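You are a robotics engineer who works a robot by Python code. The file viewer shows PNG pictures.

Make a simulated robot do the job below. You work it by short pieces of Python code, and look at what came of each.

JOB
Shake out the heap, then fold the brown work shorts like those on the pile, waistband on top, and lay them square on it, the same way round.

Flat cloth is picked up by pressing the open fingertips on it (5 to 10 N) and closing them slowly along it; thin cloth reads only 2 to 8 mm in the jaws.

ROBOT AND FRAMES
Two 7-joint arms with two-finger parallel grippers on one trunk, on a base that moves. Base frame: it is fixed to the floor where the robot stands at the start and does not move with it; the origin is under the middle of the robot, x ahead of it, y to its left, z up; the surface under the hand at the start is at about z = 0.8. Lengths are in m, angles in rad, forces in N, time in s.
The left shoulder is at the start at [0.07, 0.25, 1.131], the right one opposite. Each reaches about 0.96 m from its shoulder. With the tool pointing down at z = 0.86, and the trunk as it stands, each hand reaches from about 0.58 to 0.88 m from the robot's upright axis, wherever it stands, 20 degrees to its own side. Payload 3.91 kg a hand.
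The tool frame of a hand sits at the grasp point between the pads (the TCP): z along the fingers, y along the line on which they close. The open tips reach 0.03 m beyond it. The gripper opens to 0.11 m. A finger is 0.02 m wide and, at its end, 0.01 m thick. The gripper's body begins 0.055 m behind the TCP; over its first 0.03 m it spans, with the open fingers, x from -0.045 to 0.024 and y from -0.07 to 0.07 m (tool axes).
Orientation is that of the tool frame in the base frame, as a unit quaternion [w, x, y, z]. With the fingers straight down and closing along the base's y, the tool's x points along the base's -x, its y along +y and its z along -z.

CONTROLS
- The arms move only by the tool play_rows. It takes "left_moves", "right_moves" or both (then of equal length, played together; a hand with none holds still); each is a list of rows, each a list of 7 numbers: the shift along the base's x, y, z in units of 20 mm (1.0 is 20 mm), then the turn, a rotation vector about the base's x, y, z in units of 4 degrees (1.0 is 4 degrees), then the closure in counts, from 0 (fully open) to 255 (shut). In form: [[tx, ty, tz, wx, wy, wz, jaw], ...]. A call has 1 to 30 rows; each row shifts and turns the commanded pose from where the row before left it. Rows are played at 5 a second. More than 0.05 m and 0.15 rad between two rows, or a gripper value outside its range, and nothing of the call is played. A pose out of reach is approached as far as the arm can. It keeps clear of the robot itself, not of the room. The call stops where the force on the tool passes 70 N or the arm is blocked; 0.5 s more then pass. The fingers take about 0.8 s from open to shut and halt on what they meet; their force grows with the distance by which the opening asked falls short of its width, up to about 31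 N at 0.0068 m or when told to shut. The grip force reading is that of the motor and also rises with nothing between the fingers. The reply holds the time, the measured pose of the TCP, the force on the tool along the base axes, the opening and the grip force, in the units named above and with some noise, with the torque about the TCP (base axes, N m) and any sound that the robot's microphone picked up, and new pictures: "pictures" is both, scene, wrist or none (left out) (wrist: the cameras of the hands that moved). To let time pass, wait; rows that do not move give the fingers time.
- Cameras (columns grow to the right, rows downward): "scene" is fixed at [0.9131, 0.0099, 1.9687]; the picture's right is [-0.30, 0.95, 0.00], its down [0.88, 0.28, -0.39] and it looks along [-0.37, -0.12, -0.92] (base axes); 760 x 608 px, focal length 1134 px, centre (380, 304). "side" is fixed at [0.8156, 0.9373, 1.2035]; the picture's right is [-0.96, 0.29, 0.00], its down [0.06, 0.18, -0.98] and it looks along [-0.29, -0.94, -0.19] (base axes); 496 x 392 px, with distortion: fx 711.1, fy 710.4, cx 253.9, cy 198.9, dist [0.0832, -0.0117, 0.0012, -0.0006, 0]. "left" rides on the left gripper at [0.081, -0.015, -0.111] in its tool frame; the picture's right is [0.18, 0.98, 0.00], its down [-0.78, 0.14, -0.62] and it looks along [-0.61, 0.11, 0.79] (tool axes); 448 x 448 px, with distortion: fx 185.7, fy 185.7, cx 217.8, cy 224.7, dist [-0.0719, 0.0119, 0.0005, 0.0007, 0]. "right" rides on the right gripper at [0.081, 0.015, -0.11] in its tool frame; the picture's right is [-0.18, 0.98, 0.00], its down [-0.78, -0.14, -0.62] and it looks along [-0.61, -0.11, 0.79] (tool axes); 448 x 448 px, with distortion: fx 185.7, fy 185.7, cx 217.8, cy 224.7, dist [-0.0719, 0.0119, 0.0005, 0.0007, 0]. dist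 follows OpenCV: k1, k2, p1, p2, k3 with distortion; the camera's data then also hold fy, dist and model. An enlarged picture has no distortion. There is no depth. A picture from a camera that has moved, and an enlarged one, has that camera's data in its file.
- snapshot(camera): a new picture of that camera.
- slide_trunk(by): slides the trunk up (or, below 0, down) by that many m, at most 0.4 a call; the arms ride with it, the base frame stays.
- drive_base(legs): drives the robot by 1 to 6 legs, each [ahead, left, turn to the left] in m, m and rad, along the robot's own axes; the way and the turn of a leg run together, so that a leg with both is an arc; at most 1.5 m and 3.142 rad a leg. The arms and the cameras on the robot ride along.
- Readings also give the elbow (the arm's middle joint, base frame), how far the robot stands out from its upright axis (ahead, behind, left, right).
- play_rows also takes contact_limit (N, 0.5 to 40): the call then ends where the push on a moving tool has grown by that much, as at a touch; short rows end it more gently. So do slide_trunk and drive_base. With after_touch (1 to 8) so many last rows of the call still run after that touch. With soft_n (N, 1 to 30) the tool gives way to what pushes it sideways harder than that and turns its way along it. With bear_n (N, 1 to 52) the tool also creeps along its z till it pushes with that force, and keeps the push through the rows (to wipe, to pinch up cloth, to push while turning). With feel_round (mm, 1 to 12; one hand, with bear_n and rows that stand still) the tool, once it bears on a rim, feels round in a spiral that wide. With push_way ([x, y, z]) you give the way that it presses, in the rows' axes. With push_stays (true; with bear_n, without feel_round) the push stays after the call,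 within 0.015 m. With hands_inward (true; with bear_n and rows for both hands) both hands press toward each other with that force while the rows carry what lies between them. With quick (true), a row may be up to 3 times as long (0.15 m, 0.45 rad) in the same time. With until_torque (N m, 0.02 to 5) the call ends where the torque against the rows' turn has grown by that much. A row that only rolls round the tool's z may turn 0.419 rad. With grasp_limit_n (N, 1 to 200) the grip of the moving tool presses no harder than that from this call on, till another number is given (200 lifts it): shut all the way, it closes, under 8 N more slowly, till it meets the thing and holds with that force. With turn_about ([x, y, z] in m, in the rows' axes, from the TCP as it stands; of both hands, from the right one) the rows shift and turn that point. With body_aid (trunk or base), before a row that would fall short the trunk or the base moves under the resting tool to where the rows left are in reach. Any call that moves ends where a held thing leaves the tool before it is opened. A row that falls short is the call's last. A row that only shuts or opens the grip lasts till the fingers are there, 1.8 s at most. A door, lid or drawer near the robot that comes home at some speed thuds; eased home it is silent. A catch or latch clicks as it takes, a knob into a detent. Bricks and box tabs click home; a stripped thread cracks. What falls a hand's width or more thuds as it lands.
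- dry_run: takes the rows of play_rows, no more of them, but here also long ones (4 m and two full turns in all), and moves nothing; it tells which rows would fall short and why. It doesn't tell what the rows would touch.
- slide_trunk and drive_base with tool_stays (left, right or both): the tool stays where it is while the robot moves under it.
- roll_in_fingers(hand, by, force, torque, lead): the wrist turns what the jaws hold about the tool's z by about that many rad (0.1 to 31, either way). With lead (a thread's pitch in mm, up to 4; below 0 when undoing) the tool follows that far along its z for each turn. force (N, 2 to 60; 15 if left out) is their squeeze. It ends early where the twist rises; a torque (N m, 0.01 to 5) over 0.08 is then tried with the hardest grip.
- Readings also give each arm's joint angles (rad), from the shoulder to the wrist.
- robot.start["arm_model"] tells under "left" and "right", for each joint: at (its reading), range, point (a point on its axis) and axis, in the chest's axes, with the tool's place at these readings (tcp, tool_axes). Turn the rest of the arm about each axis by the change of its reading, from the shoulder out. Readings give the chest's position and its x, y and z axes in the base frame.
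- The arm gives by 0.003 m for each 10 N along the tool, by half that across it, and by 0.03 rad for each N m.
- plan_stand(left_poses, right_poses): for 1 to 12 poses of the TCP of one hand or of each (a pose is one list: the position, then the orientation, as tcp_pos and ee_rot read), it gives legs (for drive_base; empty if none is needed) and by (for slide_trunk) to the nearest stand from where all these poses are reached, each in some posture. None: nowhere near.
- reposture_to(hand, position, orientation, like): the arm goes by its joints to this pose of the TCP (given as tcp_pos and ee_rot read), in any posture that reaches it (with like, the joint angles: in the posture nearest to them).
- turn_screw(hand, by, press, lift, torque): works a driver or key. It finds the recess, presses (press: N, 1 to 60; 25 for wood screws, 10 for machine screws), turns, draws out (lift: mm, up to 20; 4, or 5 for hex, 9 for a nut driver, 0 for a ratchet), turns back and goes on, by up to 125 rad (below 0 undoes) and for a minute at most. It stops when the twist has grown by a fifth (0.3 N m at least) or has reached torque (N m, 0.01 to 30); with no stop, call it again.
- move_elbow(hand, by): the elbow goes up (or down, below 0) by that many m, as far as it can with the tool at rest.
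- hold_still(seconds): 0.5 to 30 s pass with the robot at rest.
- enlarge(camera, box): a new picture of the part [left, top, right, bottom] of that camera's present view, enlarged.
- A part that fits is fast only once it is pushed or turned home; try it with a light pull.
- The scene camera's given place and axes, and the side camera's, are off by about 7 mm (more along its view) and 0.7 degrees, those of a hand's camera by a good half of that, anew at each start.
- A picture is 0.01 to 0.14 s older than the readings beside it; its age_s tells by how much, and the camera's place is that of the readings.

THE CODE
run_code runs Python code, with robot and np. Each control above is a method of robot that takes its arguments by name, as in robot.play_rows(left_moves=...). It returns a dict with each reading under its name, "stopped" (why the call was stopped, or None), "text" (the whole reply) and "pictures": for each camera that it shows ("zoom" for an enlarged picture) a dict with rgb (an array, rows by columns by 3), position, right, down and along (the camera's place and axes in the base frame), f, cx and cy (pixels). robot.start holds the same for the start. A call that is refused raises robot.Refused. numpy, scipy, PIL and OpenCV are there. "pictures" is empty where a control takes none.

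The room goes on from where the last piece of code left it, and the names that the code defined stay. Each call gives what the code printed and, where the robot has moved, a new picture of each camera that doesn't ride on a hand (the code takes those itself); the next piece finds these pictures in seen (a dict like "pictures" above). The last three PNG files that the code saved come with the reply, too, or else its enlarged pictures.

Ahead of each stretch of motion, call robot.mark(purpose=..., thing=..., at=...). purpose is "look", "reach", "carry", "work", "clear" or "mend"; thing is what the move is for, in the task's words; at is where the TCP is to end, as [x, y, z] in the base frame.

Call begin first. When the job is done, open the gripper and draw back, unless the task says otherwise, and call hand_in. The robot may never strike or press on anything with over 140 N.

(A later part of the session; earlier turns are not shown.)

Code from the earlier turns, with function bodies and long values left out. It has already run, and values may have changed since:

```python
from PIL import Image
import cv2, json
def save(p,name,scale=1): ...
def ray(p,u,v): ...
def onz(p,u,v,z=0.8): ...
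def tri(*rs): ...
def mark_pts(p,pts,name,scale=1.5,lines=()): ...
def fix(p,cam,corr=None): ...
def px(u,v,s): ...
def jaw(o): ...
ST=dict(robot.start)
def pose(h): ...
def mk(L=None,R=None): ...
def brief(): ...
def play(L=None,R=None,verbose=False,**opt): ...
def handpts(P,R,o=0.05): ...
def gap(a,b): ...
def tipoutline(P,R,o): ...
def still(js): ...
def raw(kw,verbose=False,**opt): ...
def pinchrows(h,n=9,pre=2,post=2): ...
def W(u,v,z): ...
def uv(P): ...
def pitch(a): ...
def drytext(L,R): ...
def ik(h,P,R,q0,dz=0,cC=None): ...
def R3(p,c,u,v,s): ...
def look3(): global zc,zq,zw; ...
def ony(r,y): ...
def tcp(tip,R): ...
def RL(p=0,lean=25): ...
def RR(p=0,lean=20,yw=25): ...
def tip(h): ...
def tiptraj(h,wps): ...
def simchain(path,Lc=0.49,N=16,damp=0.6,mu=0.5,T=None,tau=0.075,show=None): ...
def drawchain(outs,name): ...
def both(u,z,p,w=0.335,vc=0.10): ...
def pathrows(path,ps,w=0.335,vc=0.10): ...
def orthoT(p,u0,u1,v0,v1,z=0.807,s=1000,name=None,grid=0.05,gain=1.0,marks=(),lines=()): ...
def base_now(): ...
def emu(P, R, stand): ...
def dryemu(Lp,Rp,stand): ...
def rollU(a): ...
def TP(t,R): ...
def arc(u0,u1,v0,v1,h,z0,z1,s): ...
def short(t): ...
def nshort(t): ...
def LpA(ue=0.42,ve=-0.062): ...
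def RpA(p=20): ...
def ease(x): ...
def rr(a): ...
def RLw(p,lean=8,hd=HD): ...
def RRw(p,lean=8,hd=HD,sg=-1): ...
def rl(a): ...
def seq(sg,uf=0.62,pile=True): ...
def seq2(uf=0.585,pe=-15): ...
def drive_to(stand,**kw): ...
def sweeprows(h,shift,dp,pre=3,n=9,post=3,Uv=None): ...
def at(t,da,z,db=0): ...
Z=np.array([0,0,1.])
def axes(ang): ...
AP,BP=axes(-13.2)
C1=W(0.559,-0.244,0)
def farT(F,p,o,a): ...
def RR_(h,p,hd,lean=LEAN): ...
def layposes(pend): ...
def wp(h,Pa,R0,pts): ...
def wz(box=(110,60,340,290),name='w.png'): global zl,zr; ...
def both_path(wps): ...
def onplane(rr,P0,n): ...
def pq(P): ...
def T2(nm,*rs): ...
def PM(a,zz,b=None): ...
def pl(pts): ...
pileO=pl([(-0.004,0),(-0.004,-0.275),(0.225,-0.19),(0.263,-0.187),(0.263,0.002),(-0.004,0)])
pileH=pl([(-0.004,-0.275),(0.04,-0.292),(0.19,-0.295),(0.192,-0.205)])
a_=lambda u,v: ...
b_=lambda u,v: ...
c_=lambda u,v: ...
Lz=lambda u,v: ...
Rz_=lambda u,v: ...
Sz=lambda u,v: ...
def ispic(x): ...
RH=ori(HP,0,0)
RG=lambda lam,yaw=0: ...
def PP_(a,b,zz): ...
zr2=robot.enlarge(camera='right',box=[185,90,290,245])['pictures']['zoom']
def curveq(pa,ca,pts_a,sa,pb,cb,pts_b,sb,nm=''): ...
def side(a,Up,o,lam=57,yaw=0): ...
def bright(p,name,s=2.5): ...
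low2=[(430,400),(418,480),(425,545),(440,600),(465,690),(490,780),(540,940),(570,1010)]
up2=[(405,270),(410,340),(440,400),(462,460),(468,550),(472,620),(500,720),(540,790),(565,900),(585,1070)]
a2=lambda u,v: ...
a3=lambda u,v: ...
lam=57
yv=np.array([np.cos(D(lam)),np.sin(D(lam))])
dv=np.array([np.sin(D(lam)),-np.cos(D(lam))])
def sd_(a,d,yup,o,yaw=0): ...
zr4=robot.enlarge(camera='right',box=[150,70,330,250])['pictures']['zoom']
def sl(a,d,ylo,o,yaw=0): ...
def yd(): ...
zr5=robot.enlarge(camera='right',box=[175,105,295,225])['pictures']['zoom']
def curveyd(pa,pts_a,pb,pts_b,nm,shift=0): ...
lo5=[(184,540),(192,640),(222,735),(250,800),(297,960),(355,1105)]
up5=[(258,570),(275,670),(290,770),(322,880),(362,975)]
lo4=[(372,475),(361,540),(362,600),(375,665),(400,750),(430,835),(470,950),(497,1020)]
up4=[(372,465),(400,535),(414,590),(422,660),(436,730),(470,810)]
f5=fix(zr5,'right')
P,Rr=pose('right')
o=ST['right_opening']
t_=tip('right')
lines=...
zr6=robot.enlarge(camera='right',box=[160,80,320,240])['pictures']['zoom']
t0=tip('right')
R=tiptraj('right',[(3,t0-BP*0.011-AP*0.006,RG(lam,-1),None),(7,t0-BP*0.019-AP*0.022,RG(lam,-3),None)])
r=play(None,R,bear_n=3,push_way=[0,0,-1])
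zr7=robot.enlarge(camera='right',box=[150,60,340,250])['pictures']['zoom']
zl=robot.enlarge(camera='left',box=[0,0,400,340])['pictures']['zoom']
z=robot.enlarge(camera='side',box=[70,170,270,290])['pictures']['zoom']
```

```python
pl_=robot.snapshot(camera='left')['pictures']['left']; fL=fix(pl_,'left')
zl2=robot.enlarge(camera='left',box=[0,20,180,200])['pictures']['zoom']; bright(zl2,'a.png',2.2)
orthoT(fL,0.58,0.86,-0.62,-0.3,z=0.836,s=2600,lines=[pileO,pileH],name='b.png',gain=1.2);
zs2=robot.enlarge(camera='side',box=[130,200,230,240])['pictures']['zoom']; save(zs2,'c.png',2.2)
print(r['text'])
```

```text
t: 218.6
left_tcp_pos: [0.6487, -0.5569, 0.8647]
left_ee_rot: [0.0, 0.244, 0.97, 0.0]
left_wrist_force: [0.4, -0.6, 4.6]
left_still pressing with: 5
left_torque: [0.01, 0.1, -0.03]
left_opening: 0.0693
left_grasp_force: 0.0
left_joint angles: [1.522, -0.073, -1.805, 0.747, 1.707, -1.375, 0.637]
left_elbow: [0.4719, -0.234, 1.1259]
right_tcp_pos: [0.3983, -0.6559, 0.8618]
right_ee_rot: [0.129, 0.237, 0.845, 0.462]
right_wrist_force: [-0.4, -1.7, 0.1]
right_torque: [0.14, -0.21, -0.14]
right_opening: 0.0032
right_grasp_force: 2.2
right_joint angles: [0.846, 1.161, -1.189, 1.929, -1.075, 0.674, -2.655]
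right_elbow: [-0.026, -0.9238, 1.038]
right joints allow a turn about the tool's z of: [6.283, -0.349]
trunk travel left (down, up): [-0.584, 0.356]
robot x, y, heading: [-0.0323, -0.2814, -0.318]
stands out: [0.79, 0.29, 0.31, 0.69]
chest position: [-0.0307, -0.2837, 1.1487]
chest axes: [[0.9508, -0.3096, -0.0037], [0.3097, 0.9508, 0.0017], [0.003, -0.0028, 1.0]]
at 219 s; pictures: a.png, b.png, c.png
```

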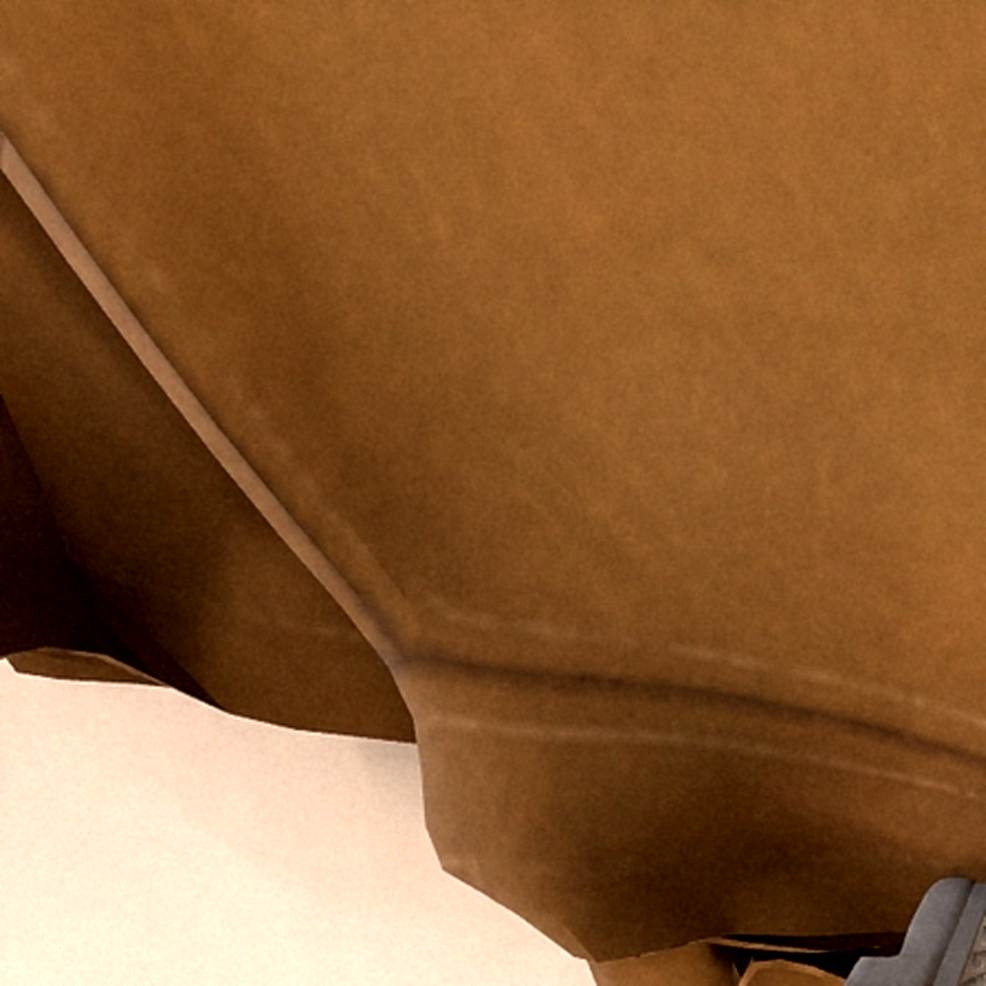

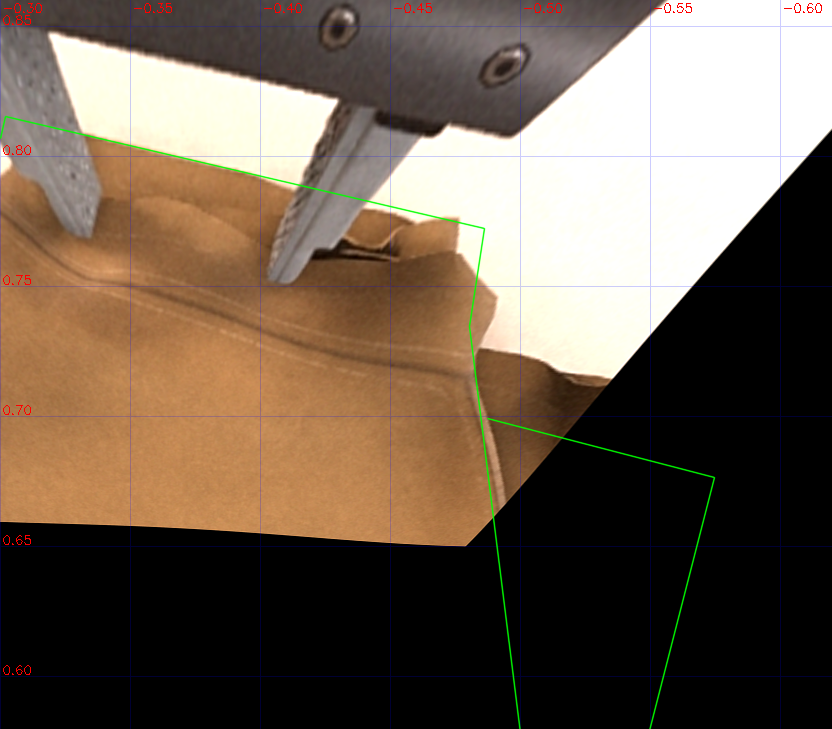

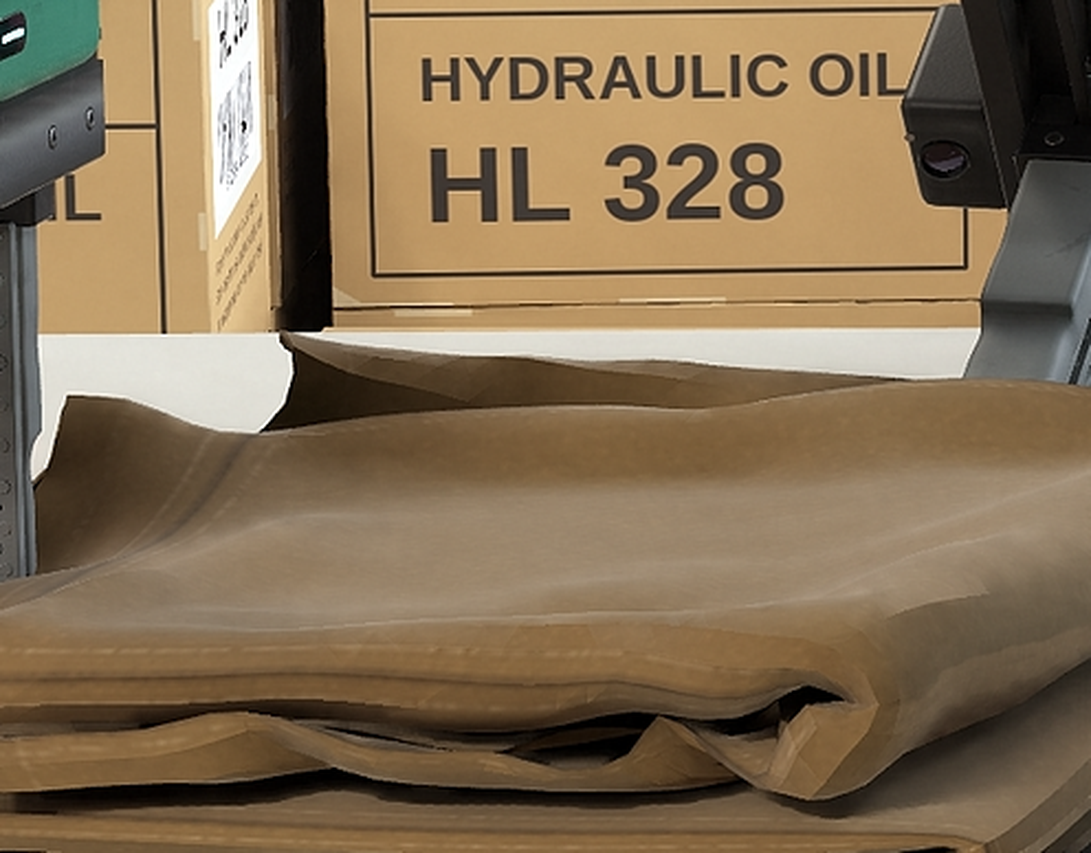

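```python
t0=tip('right'); Rr=pose('right')[1]; yy,zt=Rr[:,1],Rr[:,2]
R=tiptraj('right',[(2,t0+yy*0.005,Rr,jaw(0.012)),(3,t0+yy*0.005-zt*0.004,Rr,jaw(0.013)),(6,t0+yy*0.005-zt*0.04,Rr,jaw(0.013)),(9,PP_(0.12,-0.285,0.90),RG(45,-1),jaw(0.013)),(13,PP_(0.195,-0.235,0.905),RG(35),jaw(0.013))])
print(nshort(robot.dry_run(**mk(None,R))['text']),min(gap(handpts(*pose('left'),0.07),handpts(R[0][i],R[1][i],0.013)) for i in range(14)))
robot.mark(purpose='mend',thing="brown work shorts (let go of the edge, reach for the curled hem corner)",at=list(map(float,R[0][-1])))
r=play(None,R)
for h in('left','right'): print(h,pq(tip(h)))
zr8=robot.enlarge(camera='right',box=[110,20,370,280])['pictures']['zoom']; bright(zr8,'a.png')
zl2=robot.enlarge(camera='left',box=[0,20,180,200])['pictures']['zoom']; bright(zl2,'b.png',1.6)
z=robot.enlarge(camera='side',box=[70,170,270,290])['pictures']['zoom']; save(z,'z.png',2.4)
```

```text
OK 0.07126214524708165
t 221.8 stopped None
left [0.6487, -0.557, 0.8648] z [ 0.  0. -1.] F [0.8, 0.0, 4.2] open 0.0693 grip 0.0 q [ 1.52 -0.07 -1.8   0.75  1.7  -1.38  0.64]
right [0.5296, -0.6957, 0.93] z [ 0.265  0.508 -0.82 ] F [-1.6, -1.6, 0.3] open 0.0122 grip 0.0 q [ 1.25  0.84 -1.25  1.54 -1.36  1.2  -2.38]
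left [ 0.235 -0.074  0.835]
right [ 0.195 -0.236  0.905]
at 222 s; pictures: scene, side, a.png, b.png, z.png
```

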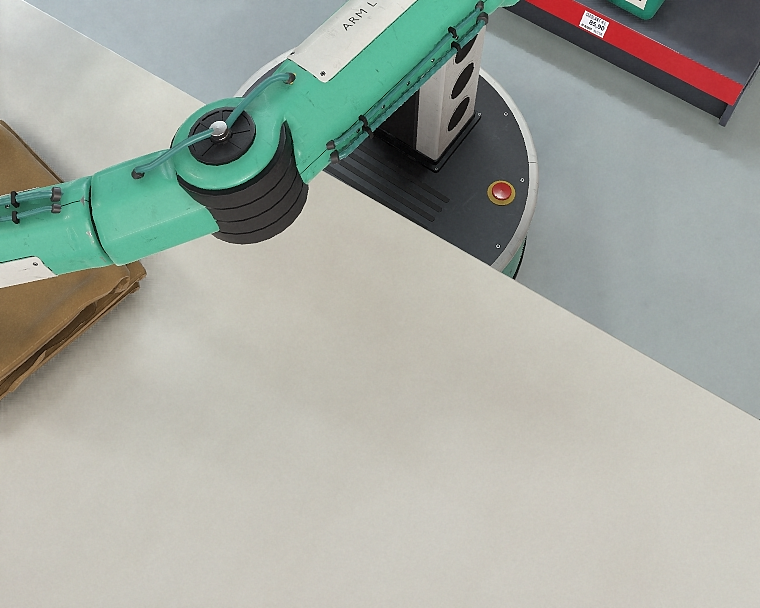

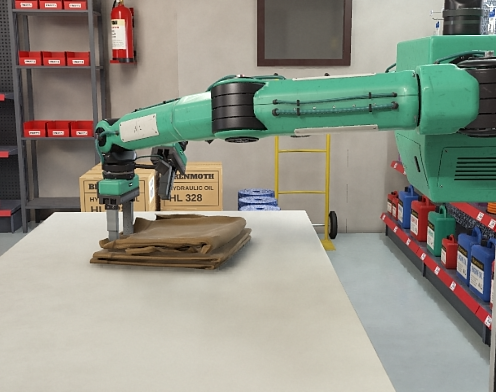

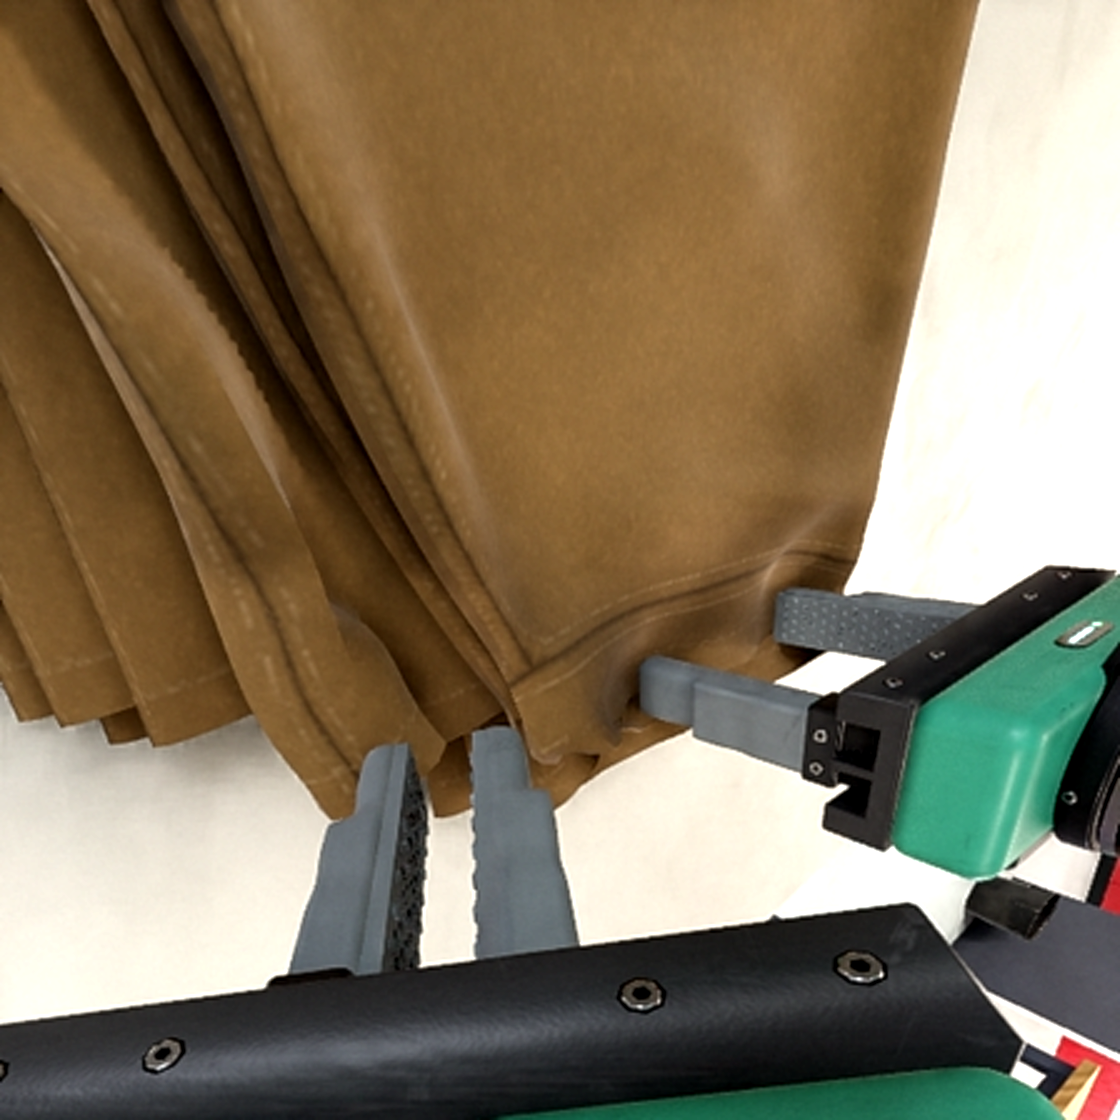

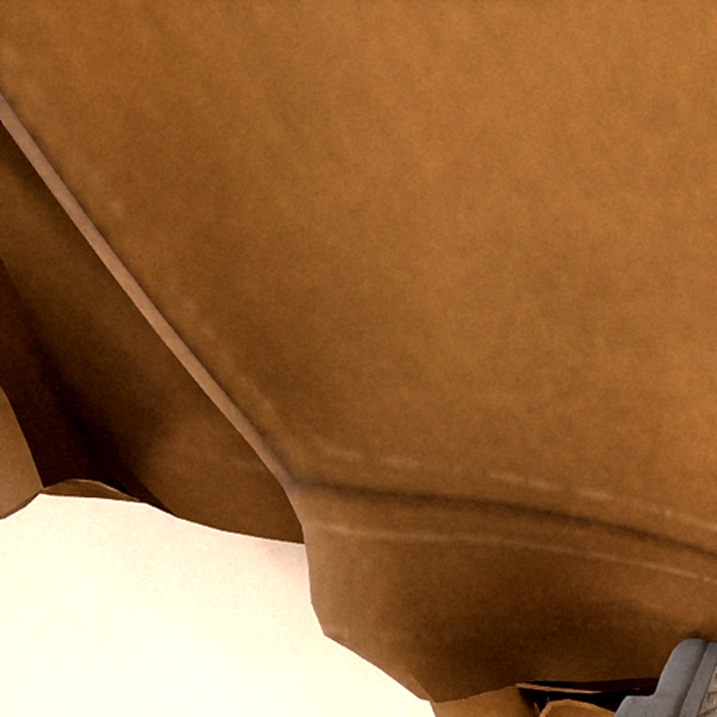

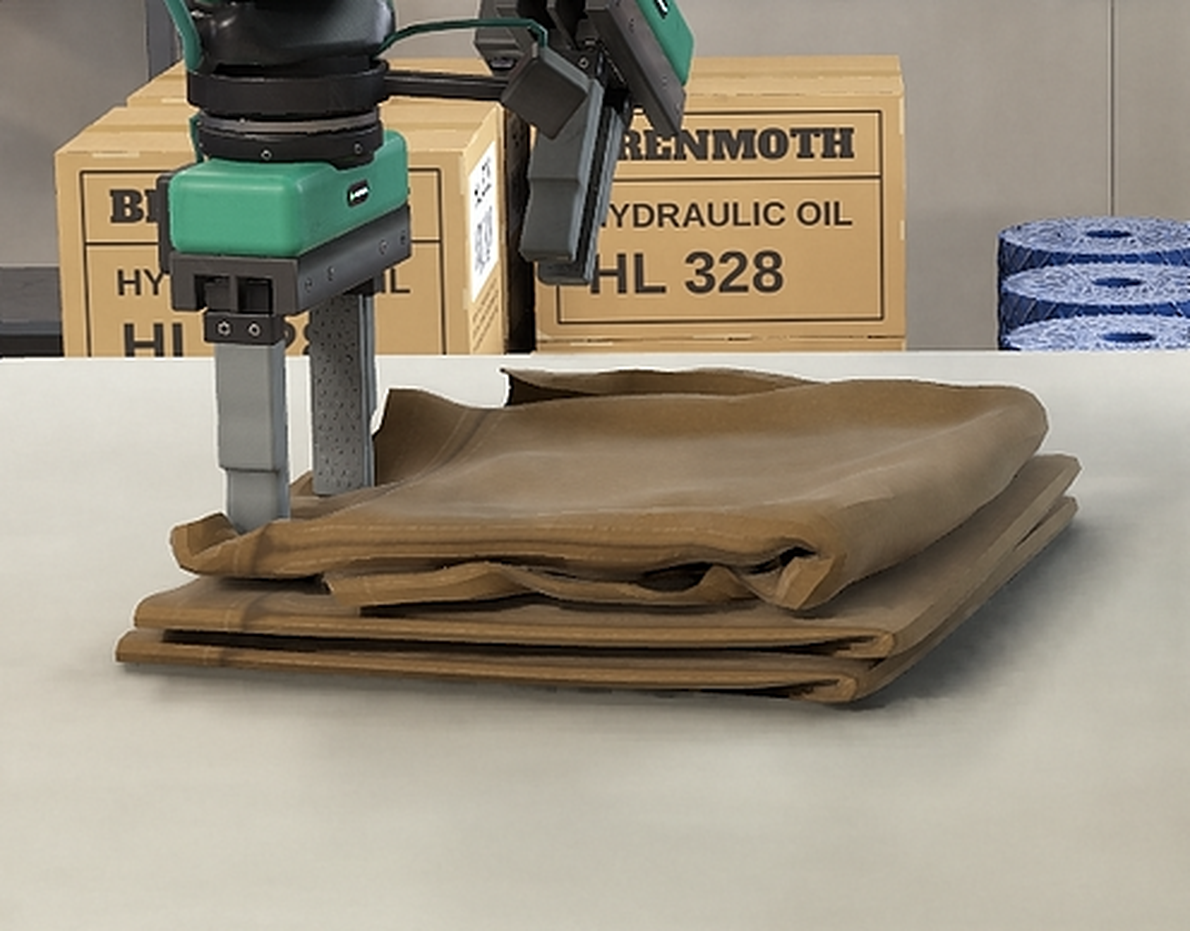

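```python
a8=lambda u,v:R3(zr8,'right',u,v,2.5); Sz=lambda u,v:R3(z,'side',u,v,2.4); l2=lambda u,v:R3(zl2,'left',u,v,1.6)
T2('pleat tip',a8(445,745),Sz(502,368)); T2('pleat tip',a8(445,745),l2(44,490)); T2('pleat start',a8(332,603),Sz(625,369)); T2('waist seam',a8(512,685),l2(290,482))
f8=fix(zr8,'right')
for nm,pts,zz in[('outer edge',[(0,190),(90,335),(180,520),(250,710),(335,820)],0.85),('crest',[(165,250),(240,350),(290,500),(332,603),(400,670),(445,745)],0.863),('top half edge',[(200,230),(330,450),(440,620),(500,700)],0.852)]:
    print(nm,[pq(onz(f8,*px(u,v,2.5),zz)).tolist() for u,v in pts])
orthoT(f8,0.55,0.82,-0.62,-0.38,z=0.85,s=3000,lines=[pileO,pileH],name='b.png',gain=1.3);
```

```text
pleat tip [ 0.211 -0.213  0.866] [0.001 0.001]
pleat tip [ 0.208 -0.213  0.864] [0.003 0.003]
pleat start [ 0.167 -0.233  0.863] [0.002 0.002]
waist seam [ 0.203 -0.181  0.856] [0.003 0.003]
outer edge [[0.086, -0.267, 0.85], [0.107, -0.262, 0.85], [0.141, -0.258, 0.85], [0.185, -0.259, 0.85], [0.226, -0.246, 0.85]]
crest [[0.099, -0.247, 0.863], [0.114, -0.238, 0.863], [0.141, -0.237, 0.863], [0.164, -0.234, 0.863], [0.186, -0.22, 0.863], [0.212, -0.212, 0.863]]
top half edge [[0.095, -0.235, 0.852], [0.135, -0.219, 0.852], [0.181, -0.199, 0.852], [0.212, -0.183, 0.852]]
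at 222 s; pictures: b.png
```

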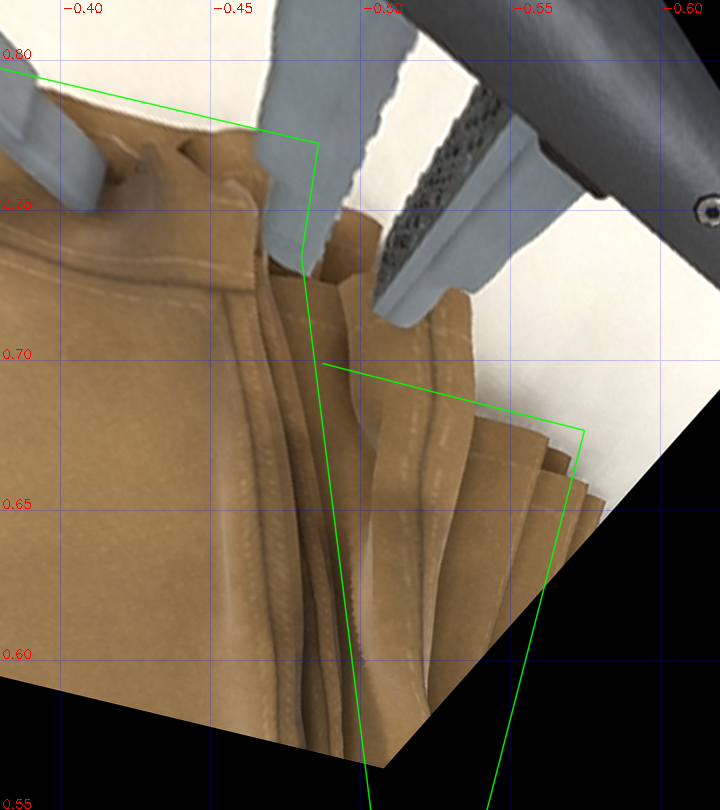

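```python
Rs_=RG(35)
def cor(a,b,zz): return PP_(a,b,zz)+Rs_[:,1]*0.011
R=tiptraj('right',[(3,cor(0.197,-0.209,0.876),Rs_,jaw(0.002)),(5,cor(0.197,-0.210,0.859),Rs_,None),(7,cor(0.197,-0.221,0.848),Rs_,None),(9,cor(0.196,-0.236,0.843),Rs_,None)])
print(min(gap(handpts(*pose('left'),0.07),handpts(R[0][i],R[1][i],0.002)) for i in range(10)))
robot.mark(purpose='mend',thing="brown work shorts (smooth the rolled hem corner)",at=list(map(float,R[0][-1]-BP*0.055)))
r=play(None,R)
zr9=robot.enlarge(camera='right',box=[130,60,330,260])['pictures']['zoom']; bright(zr9,'a.png',2)
t0=tip('right'); print(pq(t0))
if r['stopped'] is None and abs(ST['right_wrist_force'][2])<8:
    R=tiptraj('right',[(9,t0-BP*0.048-AP*0.004,Rs_,None)])
    r=play(None,R,bear_n=2.5,push_way=[0,0,-1])
print(pq(tip('right')))
zr10=robot.enlarge(camera='right',box=[130,60,330,260])['pictures']['zoom']; bright(zr10,'b.png',2)
z=robot.enlarge(camera='side',box=[70,170,270,290])['pictures']['zoom']; save(z,'z.png',2.4)
```

```text
0.04400919927800145
t 223.9 stopped None
left [0.6488, -0.5569, 0.8647] z [ 0.  0. -1.] F [0.2, -0.6, 4.5] open 0.0693 grip 0.1 q [ 1.52 -0.07 -1.81  0.75  1.7  -1.37  0.64]
right [0.5342, -0.6875, 0.8742] z [ 0.275  0.507 -0.817] F [-0.9, -0.6, 1.5] open 0.0009 grip 0.0 q [ 1.17  0.82 -1.26  1.51 -1.4   1.12 -2.41]
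[ 0.196 -0.226  0.85 ]
t 226.3 stopped None
left [0.6488, -0.5569, 0.8646] z [ 0.  0. -1.] F [-0.1, -0.5, 4.8] open 0.0693 grip 0.0 q [ 1.52 -0.07 -1.81  0.75  1.7  -1.37  0.64]
right [0.5079, -0.7289, 0.8701] z [ 0.267  0.502 -0.823] F [-1.5, -1.0, 0.7] open 0.0011 grip 0.0 q [ 1.14  0.9  -1.24  1.52 -1.37  1.14 -2.5 ]
[ 0.192 -0.275  0.845]
at 226 s; pictures: scene, side, a.png, b.png, z.png
```

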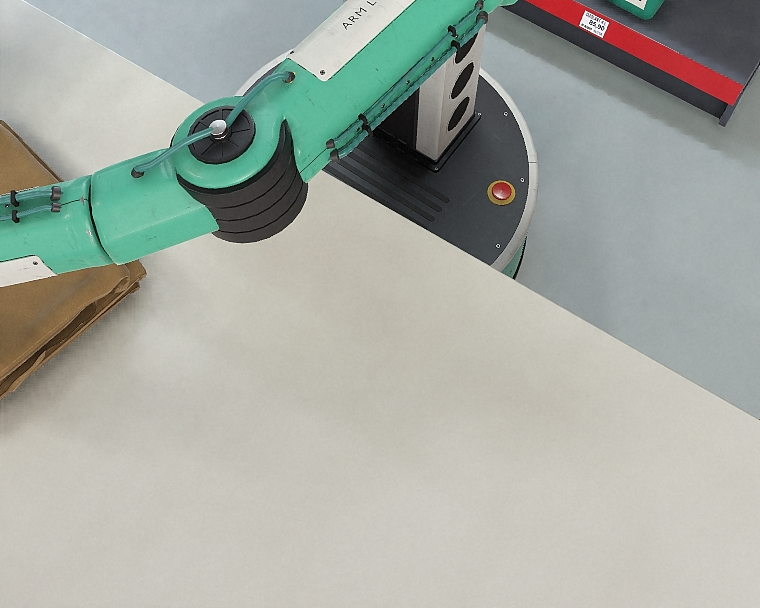

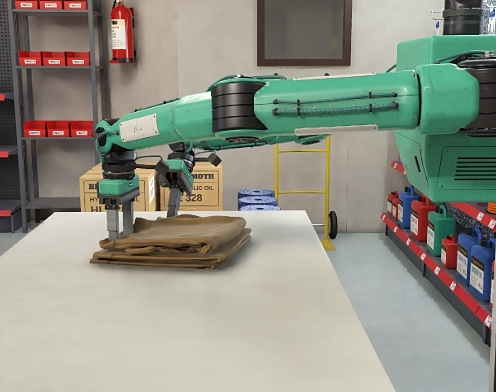

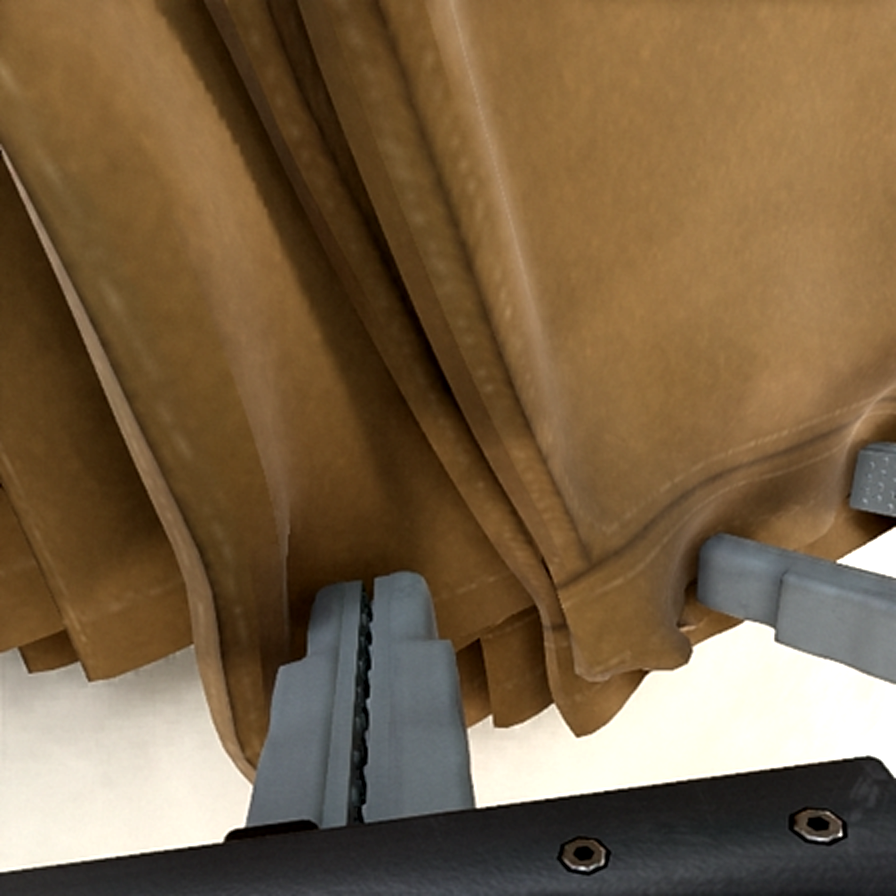

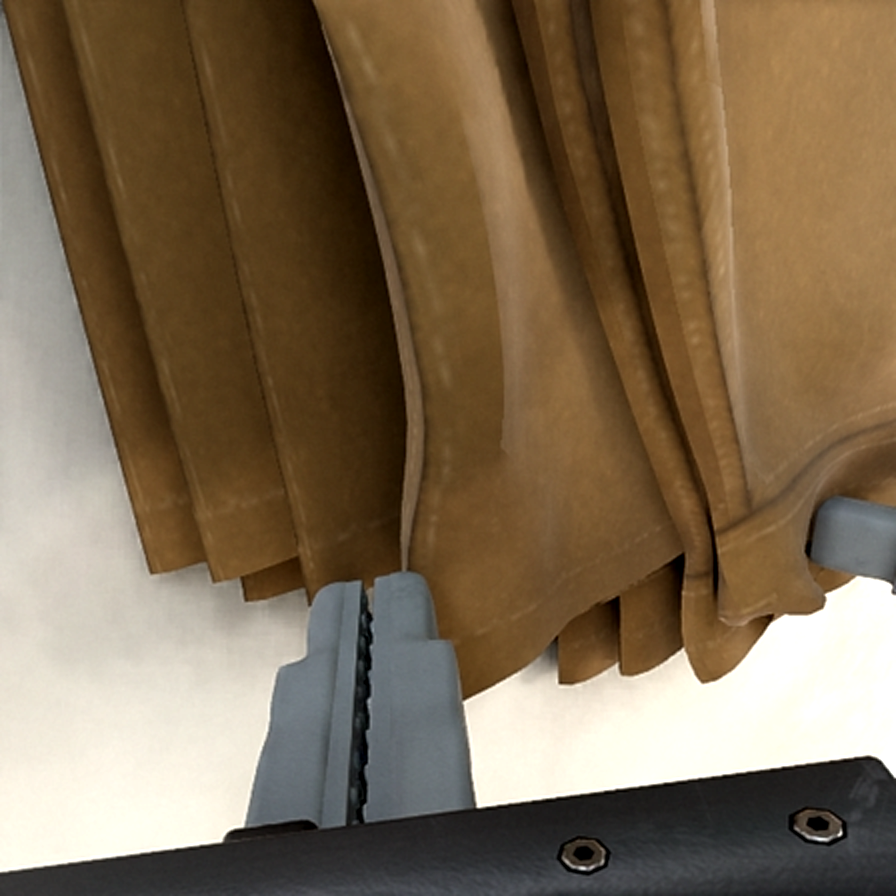

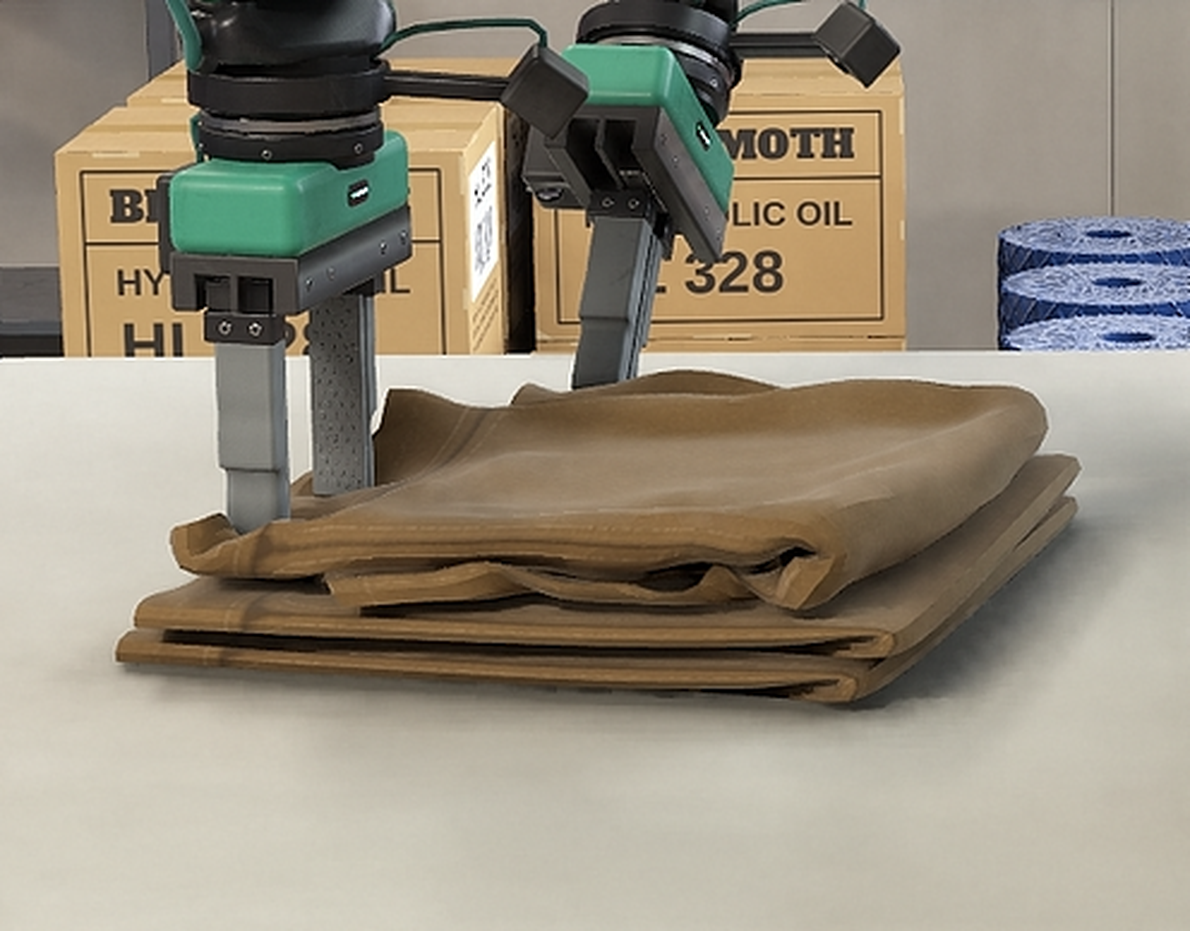

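```python
tr=tip('right'); tl=tip('left')
R=tiptraj('right',[(2,tr-BP*0.012+Z*0.006,Rs_,None),(5,tr-BP*0.03+Z*0.05,RG(32),jaw(0.035)),(14,PP_(0.10,-0.33,1.04),RG(15),jaw(0.09))])
L=tiptraj('left',[(2,tl+Z*0.012,RH,None),(5,tl+Z*0.055-AP*0.005,RH,None),(14,PP_(0.11,-0.02,1.04),RH,jaw(0.09))])
print(nshort(robot.dry_run(**mk(L,R))['text']),min(gap(handpts(L[0][i],L[1][i],0.08),handpts(R[0][i],R[1][i],0.06)) for i in range(15)))
robot.mark(purpose='clear',thing='brown work shorts on the pile (hands away)',at=list(map(float,R[0][-1])))
r=play(L,R,pictures='both'); P_=r['pictures']
for h in('left','right'): print(h,pq(tip(h)))
zl=robot.enlarge(camera='left',box=[0,0,300,300])['pictures']['zoom']; zr=robot.enlarge(camera='right',box=[148,0,448,300])['pictures']['zoom']
Image.fromarray(cv2.resize(np.concatenate([zl['rgb'],zr['rgb']],1).astype('uint8'),None,fx=1.7,fy=1.7,interpolation=cv2.INTER_CUBIC)).save('w.png')
z=robot.enlarge(camera='side',box=[70,180,270,290])['pictures']['zoom']; save(z,'z.png',2.4)
fR=fix(P_['right'],'right'); fL=fix(P_['left'],'left')
b=orthoT(fR,0.45,0.88,-0.62,-0.2,z=0.843,s=1600,lines=[pileO,pileH]); c=orthoT(fL,0.45,0.88,-0.62,-0.2,z=0.843,s=1600,lines=[pileO,pileH])
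Image.fromarray(np.concatenate([c,b],1)).save('o11.png')
```

```text
OK 0.10441574597661085
t 230.2 stopped None
left [0.5641, -0.4481, 1.0688] z [-0.001  0.002 -1.   ] F [0.0, -0.4, 0.2] open 0.0904 grip 0.1 q [ 1.85  0.31 -1.69  1.46  1.84 -1.57  0.96]
right [0.4058, -0.7237, 1.069] z [ 0.123  0.229 -0.966] F [-0.7, -0.1, 0.6] open 0.0901 grip 0.1 q [ 1.5   1.03 -1.2   1.87 -1.38  1.65 -2.1 ]
left [ 0.109 -0.018  1.039]
right [ 0.1   -0.328  1.04 ]
at 230 s; pictures: scene, side, w.png, z.png, o11.png
```

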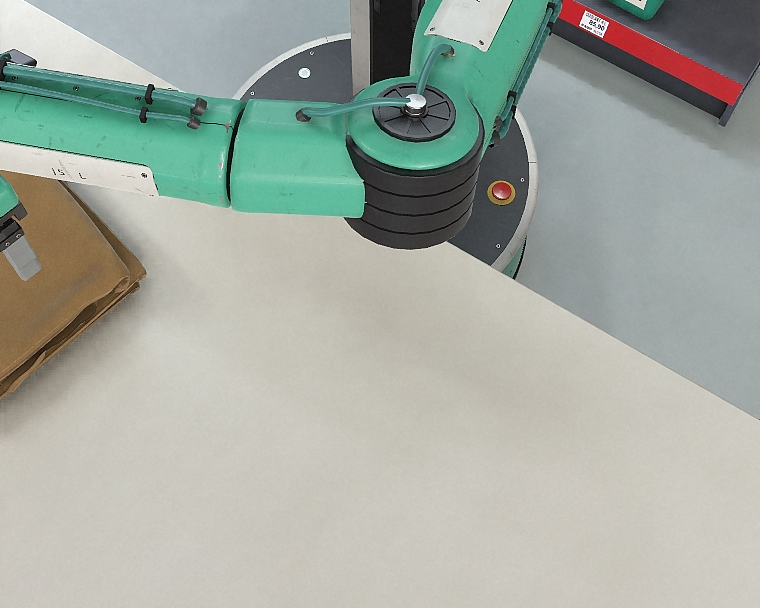

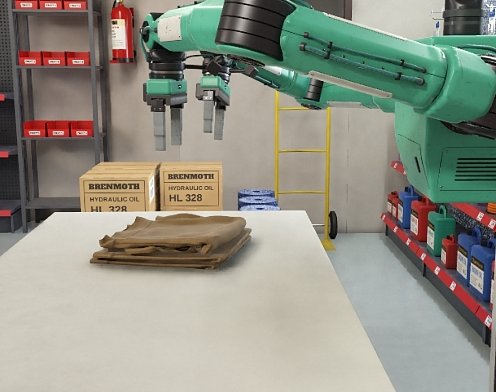

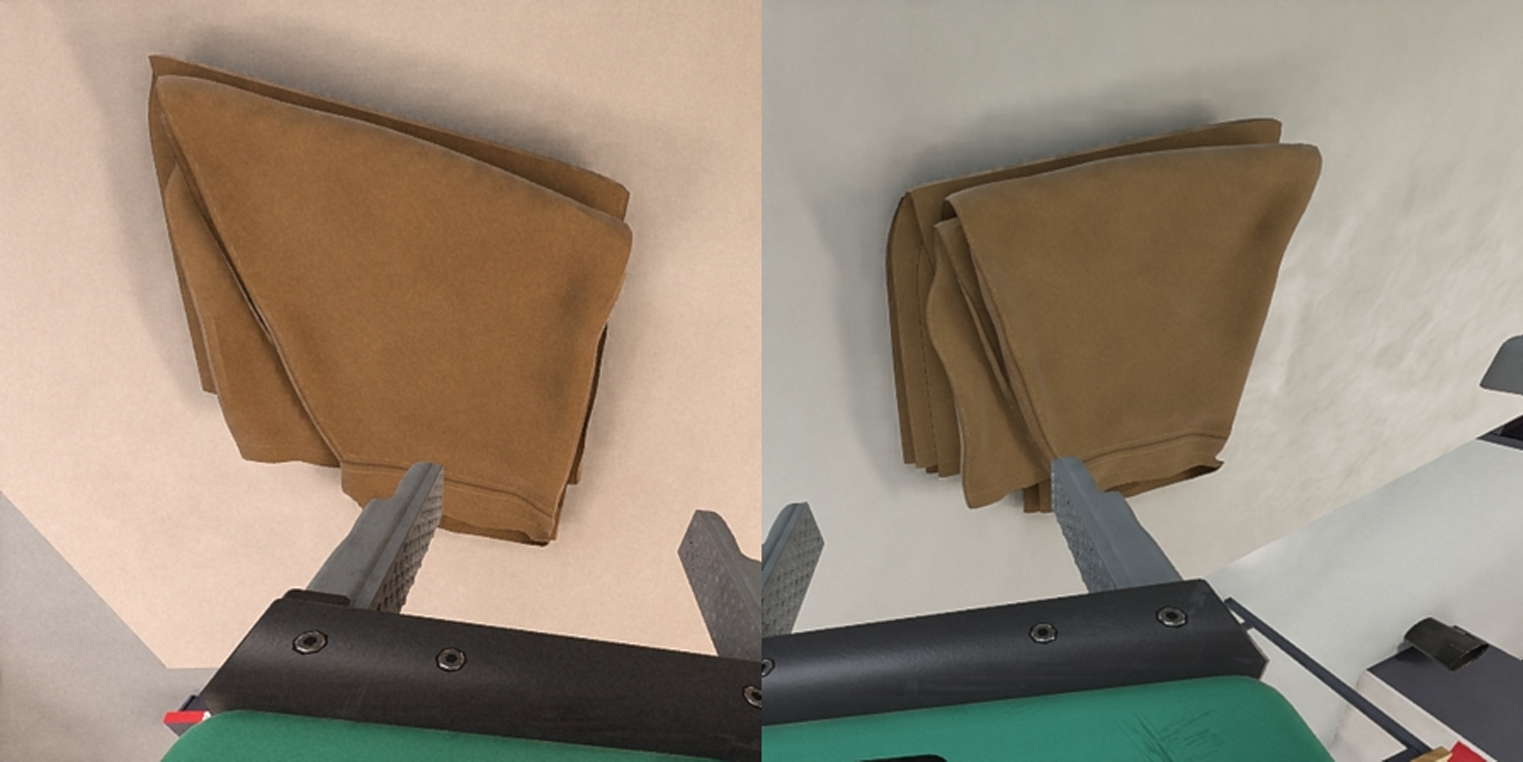

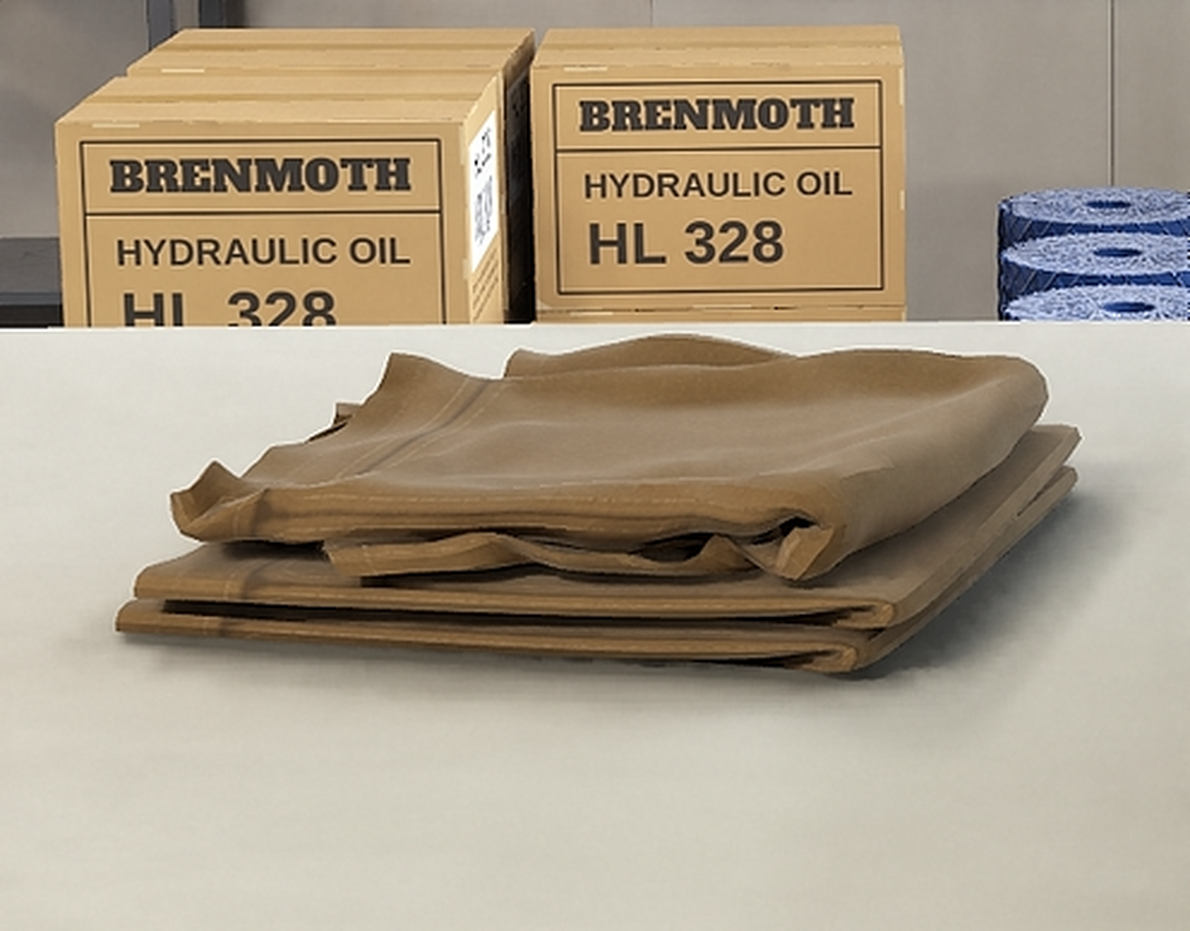

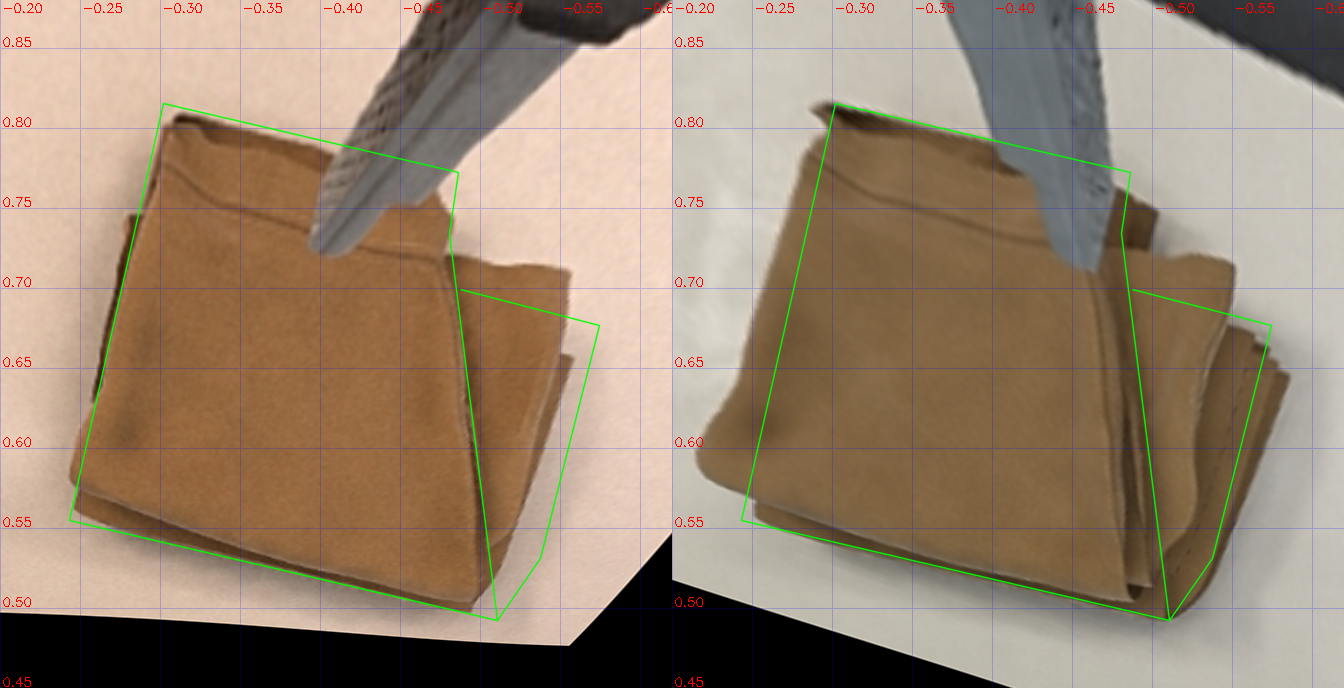

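```python
Lz=lambda u,v:R3(zl,'left',u,v,1.7); Rz_=lambda u,v:R3(zr,'right',u-762,v,1.7); Sz=lambda u,v:R3(z,'side',u,v,2.4)
T2('ours fold right',Lz(159,78),Rz_(948,198),Sz(1046,385)); T2('pile fold right',Lz(151,56),Rz_(908,193),Sz(1078,430))
T2('ours fold left',Lz(628,225),Rz_(1317,148),Sz(842,520)); T2('pile fold left',Lz(629,191),Rz_(1281,122),Sz(892,603))
T2('ours waist left',Lz(555,540),Rz_(1222,462),Sz(172,495))
T2('ours hem outer',Lz(243,459),Rz_(970,508),Sz(517,350))
T2('ours waist seam right',Lz(341,462),Sz(478,378))
T2('pile waist left',Rz_(1222,462),Sz(137,578))
print(ST['left_opening'],ST['right_opening'])
```

```text
ours fold right [ 0.005 -0.25   0.85 ] [0.001 0.001 0.001]
pile fold right [-0.004 -0.268  0.827] [0.001 0.001 0.001]
ours fold left [0.019 0.004 0.86 ] [0.003 0.004 0.003]
pile fold left [0.002 0.002 0.831] [0.002 0.003 0.002]
ours waist left [0.25  0.002 0.852] [0.005 0.002 0.005]
ours hem outer [ 0.22  -0.264  0.849] [0.003 0.001 0.004]
ours waist seam right [ 0.206 -0.183  0.856] [0.005 0.005]
pile waist left [0.26  0.025 0.832] [0.002 0.002]
0.0904 0.0901
at 230 s; pictures: none, as the robot has not moved
```

Request:
hand_in()

```text
Handed in.
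```

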